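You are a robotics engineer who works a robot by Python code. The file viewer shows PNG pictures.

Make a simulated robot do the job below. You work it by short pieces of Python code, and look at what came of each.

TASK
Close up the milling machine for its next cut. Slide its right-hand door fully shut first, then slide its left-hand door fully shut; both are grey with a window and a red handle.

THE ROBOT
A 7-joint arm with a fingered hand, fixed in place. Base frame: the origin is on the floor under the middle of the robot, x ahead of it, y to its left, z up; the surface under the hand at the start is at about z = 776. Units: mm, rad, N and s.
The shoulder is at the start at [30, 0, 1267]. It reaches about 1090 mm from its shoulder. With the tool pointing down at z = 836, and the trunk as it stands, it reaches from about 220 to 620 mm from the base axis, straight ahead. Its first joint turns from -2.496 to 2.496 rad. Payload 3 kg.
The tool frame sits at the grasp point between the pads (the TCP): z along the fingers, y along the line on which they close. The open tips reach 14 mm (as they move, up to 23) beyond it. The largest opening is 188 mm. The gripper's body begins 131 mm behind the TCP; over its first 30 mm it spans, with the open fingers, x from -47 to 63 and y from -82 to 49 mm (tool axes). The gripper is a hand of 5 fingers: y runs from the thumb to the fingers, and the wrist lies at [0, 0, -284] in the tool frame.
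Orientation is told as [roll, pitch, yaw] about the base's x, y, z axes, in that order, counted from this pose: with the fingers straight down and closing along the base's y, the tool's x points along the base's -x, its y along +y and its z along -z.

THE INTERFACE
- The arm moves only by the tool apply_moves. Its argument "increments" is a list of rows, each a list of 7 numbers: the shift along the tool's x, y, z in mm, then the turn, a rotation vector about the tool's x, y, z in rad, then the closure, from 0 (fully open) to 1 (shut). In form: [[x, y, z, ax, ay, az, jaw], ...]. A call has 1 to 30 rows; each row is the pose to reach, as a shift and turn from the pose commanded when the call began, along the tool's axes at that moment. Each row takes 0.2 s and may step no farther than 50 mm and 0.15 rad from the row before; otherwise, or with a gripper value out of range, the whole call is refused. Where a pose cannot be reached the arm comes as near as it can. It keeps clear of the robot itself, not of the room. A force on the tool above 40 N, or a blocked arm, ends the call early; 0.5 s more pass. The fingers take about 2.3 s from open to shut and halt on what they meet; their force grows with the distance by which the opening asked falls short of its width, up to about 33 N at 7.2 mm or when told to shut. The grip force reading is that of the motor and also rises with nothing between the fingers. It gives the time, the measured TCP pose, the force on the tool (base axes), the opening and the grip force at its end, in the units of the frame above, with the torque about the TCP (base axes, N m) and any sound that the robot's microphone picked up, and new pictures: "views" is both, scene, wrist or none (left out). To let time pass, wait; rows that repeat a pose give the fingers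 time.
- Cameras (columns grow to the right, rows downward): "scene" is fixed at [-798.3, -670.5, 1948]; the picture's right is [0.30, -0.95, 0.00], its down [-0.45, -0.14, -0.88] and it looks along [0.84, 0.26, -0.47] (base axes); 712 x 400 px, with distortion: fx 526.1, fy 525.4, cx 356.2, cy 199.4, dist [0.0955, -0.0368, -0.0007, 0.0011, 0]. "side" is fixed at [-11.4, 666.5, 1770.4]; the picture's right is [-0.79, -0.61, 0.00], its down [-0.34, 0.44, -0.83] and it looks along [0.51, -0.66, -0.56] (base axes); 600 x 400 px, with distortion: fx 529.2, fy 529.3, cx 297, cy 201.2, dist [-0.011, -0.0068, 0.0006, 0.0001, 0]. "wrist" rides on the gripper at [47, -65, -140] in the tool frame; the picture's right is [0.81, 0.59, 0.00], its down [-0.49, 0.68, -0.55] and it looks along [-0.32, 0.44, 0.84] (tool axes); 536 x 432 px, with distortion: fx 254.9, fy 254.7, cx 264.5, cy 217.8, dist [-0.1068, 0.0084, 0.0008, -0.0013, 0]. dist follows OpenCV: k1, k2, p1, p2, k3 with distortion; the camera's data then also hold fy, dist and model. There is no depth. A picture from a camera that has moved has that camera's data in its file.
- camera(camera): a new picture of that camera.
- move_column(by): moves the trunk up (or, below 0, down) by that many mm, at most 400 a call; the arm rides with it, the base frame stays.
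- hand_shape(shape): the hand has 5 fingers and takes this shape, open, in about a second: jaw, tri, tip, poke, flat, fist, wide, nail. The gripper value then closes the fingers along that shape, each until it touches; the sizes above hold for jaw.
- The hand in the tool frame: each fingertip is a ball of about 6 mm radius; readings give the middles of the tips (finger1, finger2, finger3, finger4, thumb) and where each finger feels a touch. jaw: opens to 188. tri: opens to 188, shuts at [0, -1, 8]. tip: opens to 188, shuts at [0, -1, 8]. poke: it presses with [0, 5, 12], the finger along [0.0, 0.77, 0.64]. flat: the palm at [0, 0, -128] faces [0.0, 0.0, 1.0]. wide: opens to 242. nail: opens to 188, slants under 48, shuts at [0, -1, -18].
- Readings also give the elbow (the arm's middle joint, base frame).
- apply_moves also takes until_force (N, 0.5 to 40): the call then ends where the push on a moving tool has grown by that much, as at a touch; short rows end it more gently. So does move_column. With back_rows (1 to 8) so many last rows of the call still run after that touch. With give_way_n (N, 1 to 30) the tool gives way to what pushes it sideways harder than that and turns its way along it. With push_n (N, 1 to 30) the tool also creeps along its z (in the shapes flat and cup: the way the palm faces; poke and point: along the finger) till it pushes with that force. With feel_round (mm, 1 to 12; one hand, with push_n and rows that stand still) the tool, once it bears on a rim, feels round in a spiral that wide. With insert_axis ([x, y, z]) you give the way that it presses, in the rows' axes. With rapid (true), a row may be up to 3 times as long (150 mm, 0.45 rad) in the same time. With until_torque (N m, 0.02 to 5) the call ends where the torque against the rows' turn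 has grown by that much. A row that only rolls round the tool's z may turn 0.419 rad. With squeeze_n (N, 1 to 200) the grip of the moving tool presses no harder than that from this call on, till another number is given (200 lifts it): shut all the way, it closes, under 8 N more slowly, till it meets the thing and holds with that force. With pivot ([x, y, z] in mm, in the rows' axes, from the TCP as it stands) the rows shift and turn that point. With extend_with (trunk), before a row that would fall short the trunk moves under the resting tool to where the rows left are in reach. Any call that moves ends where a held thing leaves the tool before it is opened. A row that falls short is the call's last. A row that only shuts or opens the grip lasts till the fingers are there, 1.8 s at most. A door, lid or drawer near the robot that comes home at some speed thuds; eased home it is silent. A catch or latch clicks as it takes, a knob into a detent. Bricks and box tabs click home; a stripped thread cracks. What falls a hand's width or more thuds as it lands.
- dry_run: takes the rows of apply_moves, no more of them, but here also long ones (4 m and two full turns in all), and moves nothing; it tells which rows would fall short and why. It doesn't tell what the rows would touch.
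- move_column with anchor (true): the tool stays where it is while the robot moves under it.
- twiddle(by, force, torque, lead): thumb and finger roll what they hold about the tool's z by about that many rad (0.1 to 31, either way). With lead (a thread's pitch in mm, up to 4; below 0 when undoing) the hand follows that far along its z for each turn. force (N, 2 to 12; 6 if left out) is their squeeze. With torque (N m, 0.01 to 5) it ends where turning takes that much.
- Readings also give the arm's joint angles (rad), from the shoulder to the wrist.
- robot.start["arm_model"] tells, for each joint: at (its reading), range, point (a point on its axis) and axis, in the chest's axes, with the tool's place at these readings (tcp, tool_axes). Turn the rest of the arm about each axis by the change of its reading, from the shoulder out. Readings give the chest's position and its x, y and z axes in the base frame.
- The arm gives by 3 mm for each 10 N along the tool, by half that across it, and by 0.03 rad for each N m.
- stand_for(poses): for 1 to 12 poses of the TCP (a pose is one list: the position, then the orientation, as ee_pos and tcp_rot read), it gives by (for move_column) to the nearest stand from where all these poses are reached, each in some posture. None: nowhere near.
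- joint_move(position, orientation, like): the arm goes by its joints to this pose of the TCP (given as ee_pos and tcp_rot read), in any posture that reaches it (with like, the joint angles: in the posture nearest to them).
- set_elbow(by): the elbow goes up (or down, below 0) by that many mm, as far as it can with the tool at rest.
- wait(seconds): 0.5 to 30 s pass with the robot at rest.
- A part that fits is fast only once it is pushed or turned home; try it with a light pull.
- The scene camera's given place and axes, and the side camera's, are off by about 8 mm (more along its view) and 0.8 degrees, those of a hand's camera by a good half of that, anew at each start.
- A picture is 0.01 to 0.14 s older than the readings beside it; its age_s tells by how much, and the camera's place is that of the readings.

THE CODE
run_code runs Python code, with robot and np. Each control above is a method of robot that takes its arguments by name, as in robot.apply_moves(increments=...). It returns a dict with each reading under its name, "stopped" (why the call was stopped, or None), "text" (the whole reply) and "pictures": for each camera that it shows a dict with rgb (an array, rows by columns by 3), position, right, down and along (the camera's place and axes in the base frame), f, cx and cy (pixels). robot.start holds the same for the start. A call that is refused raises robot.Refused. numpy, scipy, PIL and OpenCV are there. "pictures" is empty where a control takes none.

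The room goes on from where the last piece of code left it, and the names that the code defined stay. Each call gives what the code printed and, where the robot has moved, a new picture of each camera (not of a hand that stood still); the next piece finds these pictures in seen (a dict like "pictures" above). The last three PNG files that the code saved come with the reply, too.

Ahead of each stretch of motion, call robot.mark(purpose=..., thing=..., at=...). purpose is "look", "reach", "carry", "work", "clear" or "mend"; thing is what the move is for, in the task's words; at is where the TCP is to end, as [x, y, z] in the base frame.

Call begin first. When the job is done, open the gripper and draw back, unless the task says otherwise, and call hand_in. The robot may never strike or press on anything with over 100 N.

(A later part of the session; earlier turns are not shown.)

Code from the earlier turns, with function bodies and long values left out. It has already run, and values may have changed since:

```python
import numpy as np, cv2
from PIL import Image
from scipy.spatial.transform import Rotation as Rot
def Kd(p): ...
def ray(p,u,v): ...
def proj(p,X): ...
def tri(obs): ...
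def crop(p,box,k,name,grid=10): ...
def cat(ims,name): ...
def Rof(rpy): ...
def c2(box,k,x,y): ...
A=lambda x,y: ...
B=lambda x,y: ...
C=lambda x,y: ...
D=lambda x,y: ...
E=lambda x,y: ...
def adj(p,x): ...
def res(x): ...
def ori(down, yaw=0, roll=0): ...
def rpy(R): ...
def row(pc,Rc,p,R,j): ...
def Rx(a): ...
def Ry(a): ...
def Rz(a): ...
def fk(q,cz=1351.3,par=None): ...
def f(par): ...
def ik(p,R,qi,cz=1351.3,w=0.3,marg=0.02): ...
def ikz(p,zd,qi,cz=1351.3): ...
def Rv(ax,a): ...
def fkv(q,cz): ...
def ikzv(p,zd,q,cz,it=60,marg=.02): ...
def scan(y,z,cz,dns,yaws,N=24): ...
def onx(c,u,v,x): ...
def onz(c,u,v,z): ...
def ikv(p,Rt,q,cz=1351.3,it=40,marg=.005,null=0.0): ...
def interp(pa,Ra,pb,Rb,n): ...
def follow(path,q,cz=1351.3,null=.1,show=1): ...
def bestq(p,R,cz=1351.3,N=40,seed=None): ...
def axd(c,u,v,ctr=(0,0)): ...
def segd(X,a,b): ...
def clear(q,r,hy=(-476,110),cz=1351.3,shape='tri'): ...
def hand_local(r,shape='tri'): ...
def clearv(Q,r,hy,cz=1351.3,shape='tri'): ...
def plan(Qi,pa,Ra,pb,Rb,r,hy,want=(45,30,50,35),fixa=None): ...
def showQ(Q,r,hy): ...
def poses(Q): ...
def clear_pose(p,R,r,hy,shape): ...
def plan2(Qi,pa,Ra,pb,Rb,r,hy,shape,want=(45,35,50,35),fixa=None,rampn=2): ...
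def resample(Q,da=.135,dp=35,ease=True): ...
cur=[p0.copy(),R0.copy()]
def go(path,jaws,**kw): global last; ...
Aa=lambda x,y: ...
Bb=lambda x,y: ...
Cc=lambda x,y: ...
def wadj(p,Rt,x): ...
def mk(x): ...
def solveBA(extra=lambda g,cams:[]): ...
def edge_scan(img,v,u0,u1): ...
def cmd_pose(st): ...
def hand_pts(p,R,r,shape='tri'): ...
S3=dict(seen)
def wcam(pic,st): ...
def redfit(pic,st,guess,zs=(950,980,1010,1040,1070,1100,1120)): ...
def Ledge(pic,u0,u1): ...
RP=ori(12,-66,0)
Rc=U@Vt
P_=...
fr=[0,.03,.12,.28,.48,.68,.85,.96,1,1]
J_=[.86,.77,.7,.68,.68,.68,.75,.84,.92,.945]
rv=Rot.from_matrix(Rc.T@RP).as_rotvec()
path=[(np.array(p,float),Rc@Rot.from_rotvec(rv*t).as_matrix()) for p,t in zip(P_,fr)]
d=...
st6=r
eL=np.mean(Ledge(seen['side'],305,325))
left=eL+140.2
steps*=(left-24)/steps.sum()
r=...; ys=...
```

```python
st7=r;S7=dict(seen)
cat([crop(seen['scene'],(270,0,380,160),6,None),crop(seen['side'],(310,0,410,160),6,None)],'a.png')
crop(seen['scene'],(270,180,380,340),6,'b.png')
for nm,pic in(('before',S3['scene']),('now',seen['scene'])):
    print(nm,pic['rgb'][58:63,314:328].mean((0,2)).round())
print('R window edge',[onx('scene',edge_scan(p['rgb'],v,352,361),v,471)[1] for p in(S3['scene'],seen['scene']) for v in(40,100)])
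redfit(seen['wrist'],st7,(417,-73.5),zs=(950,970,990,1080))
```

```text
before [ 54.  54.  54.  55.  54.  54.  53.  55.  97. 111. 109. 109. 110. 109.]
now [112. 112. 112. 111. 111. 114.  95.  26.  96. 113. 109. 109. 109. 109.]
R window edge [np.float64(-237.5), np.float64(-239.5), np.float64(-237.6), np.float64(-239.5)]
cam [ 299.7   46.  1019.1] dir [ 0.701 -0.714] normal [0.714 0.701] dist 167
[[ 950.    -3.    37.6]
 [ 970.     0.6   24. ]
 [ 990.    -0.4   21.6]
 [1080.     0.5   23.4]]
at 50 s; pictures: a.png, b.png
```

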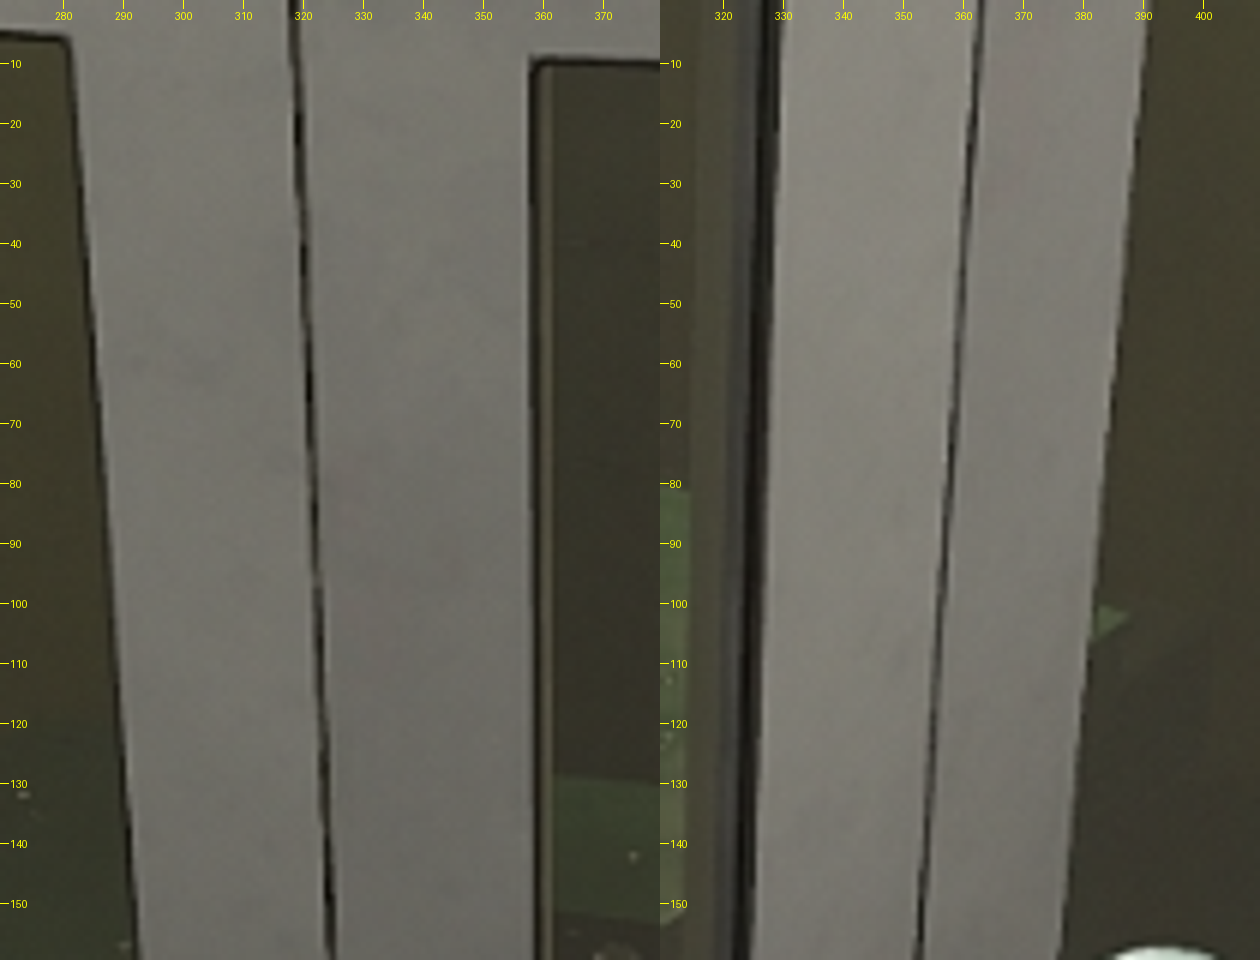

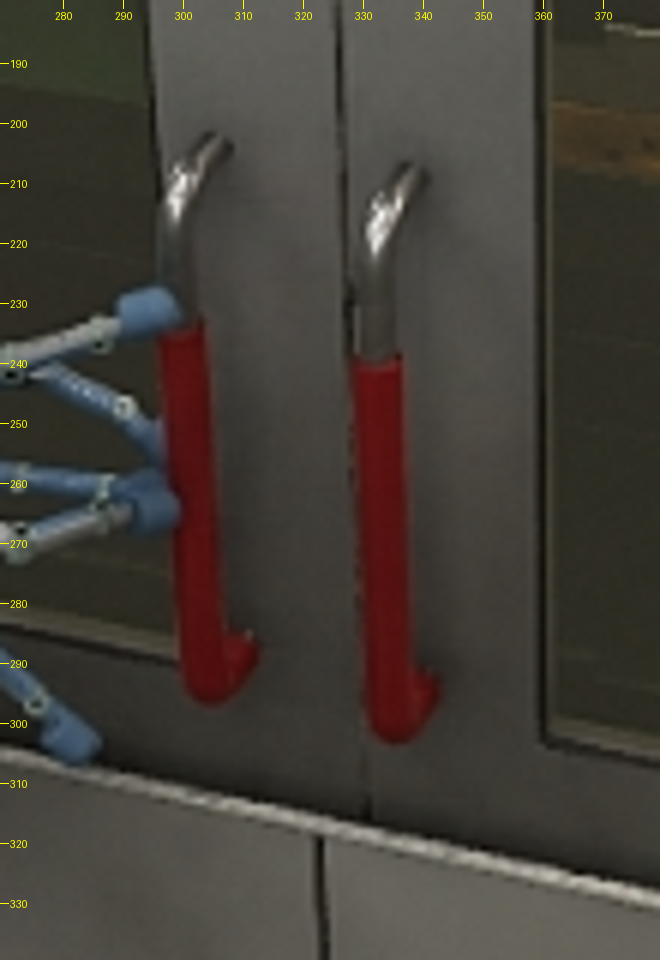

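```python
pc,_,_,_=cmd_pose(st7);print(pc)
cur[:]=[pc,RP]
end=np.array([330,60,1060.]);n=12;u=np.arange(1,n+1)/n;tt=3*u**2-2*u**3;tt=.75*tt+.25*u
b1=pc-45*RP[:,2]
path=[((1-t)**2*pc+2*t*(1-t)*b1+t*t*end,RP) for t in tt]
J_=list(np.clip(.96-.087*np.arange(0,n),0,1));J_[-1]=0
for (p,R),j in zip(path,J_): print(p.round(),round(j,2),clear_pose(p,R,6+94*(1-j),(-175,-73),'tri'))
d=robot.dry_run(increments=[row(cur[0],cur[1],p,R,j) for (p,R),j in zip(path,J_)]);print(d['text'])
if 'every row' in d['text']:
    robot.mark(purpose='clear',thing="left-hand door's red handle",at=[330,60,1060])
    r=go(path,J_)
```

```text
[ 408.658  -53.861 1036.288]
[ 407.  -51. 1037.] 0.96 (35, -5)
[ 405.  -46. 1038.] 0.87 (31, 3)
[ 401.  -38. 1040.] 0.79 (28, 12)
[ 395.  -29. 1042.] 0.7 (27, 21)
[ 388.  -18. 1044.] 0.61 (28, 31)
[ 380.   -5. 1047.] 0.52 (30, 44)
[ 371.    8. 1050.] 0.44 (33, 59)
[ 360.   22. 1052.] 0.35 (37, 76)
[ 350.   35. 1055.] 0.26 (40, 91)
[ 341.   46. 1057.] 0.18 (43, 106)
[ 334.   55. 1059.] 0.09 (43, 117)
[ 330.   60. 1060.] 0 (41, 123)
every row is in reach
fingertips at the last pose, as now bent (base frame): [[276.0, 77.0, 936.0], [339.0, 58.0, 1053.0], [345.0, 56.0, 1067.0], [298.0, 28.0, 1188.0], [323.0, 51.0, 1059.0]]
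clock: 53.0
ee_pos: [328.7, 60.1, 1059.7]
tcp_rot: [0.021, -1.36, -1.17]
ft_force: [-0.6, -0.2, 0.2]
wrist_torque: [0.0, -0.01, 0.0]
finger_gap: 108.6
grasp_force: 0.1
shape: tri
fingertips: [[136.1, -43.8, -16.3], [34.9, 48.3, 7.7], [-35.1, 47.9, 8.2], [-138.8, -44.9, -18.3], [-0.3, -60.7, 7.9]]
joint angles: [-0.899, 0.464, -0.295, 0.396, -0.478, 0.478, 1.422]
elbow: [162.5, 359.4, 1328.9]
joints allow a turn about the tool's z of: [1.571, -4.363]
trunk travel left (down, up): [-334.0, 156.0]
chest position: [0.2, -0.4, 1311.0]
chest axes: [[1.0, 0.0, 0.0], [0.0, 1.0, 0.0], [0.0, 0.0, 1.0]]
at 53 s; pictures: scene, wrist, side
```

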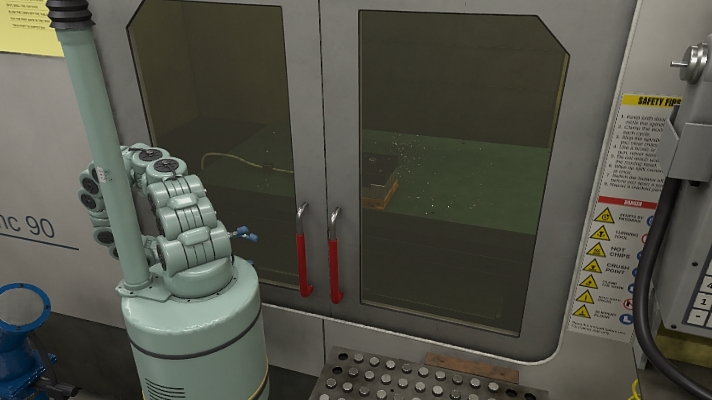

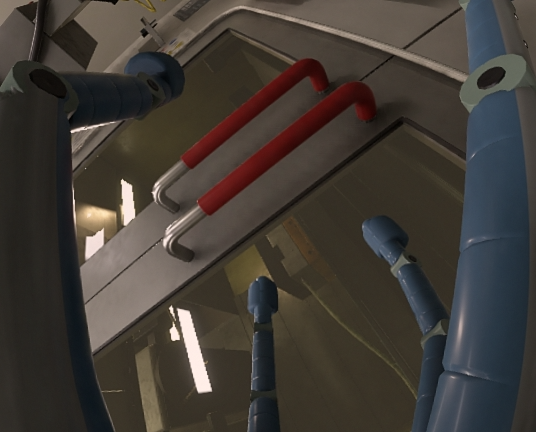

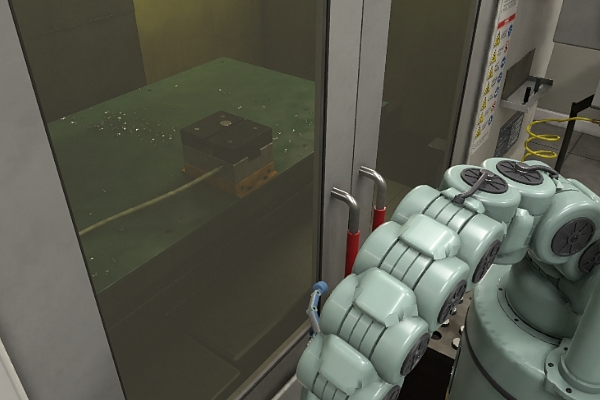

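```python
p_=robot.camera(camera='scene')['pictures']['scene']
for nm,pic in(('pushed',S7['scene']),('hand clear',p_)):
    print(nm,pic['rgb'][58:63,316:327].mean((0,2)).round(),[round(edge_scan(pic['rgb'],v,278,292),2) for v in(30,60)],[round(edge_scan(pic['rgb'],v,352,361),2) for v in(40,100)])
Image.fromarray(p_['rgb']).resize((1424,800),Image.LANCZOS).save('a.png')
```

```text
pushed [112. 111. 111. 114.  95.  26.  96. 113. 109. 109. 109.] [np.float64(283.5), np.float64(285.28)] [np.float64(357.59), np.float64(358.59)]
hand clear [111. 111. 111. 115.  96.  26.  95. 114. 110. 110. 110.] [np.float64(283.5), np.float64(285.28)] [np.float64(357.58), np.float64(358.6)]
at 54 s; pictures: a.png
```

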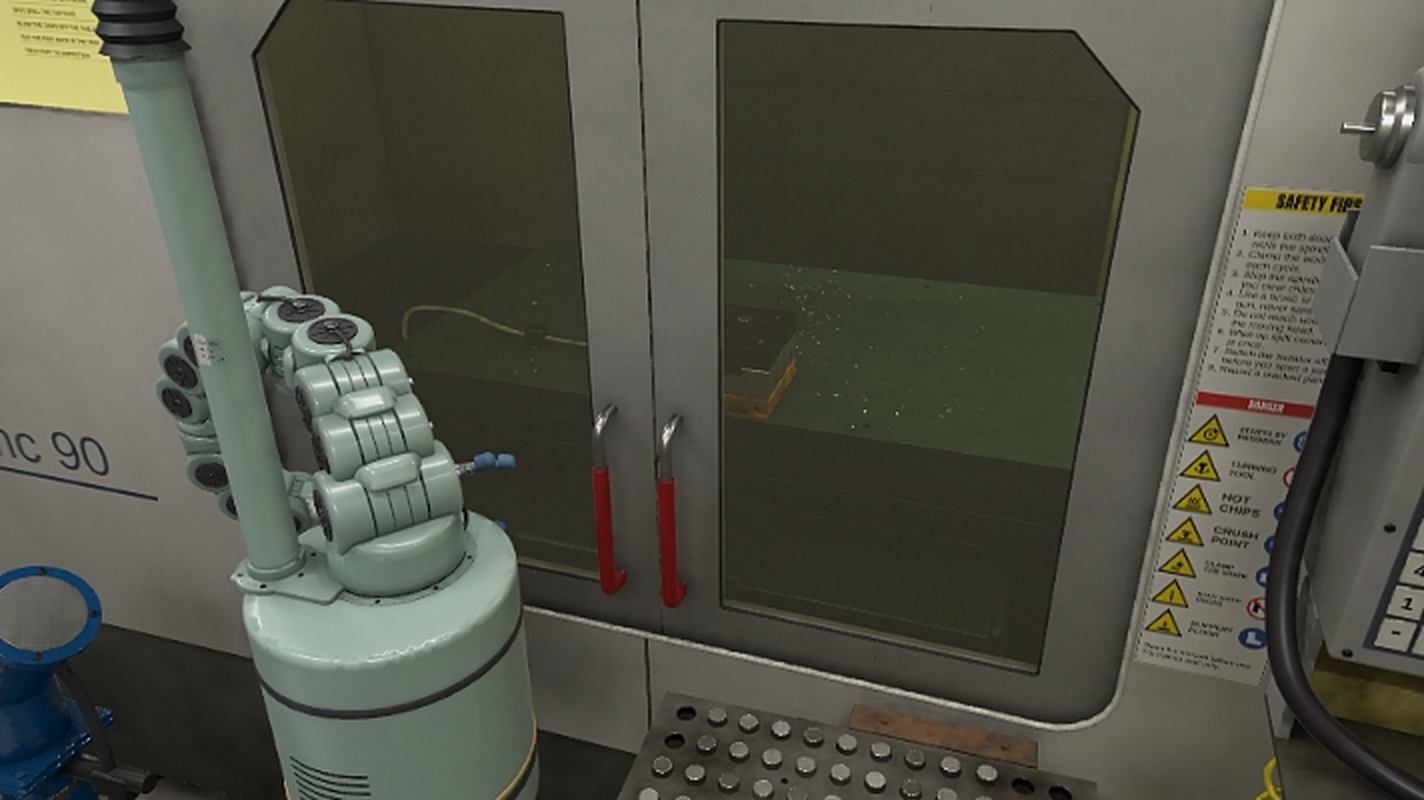

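Request:
hand_in()

```text
Handed in.
```

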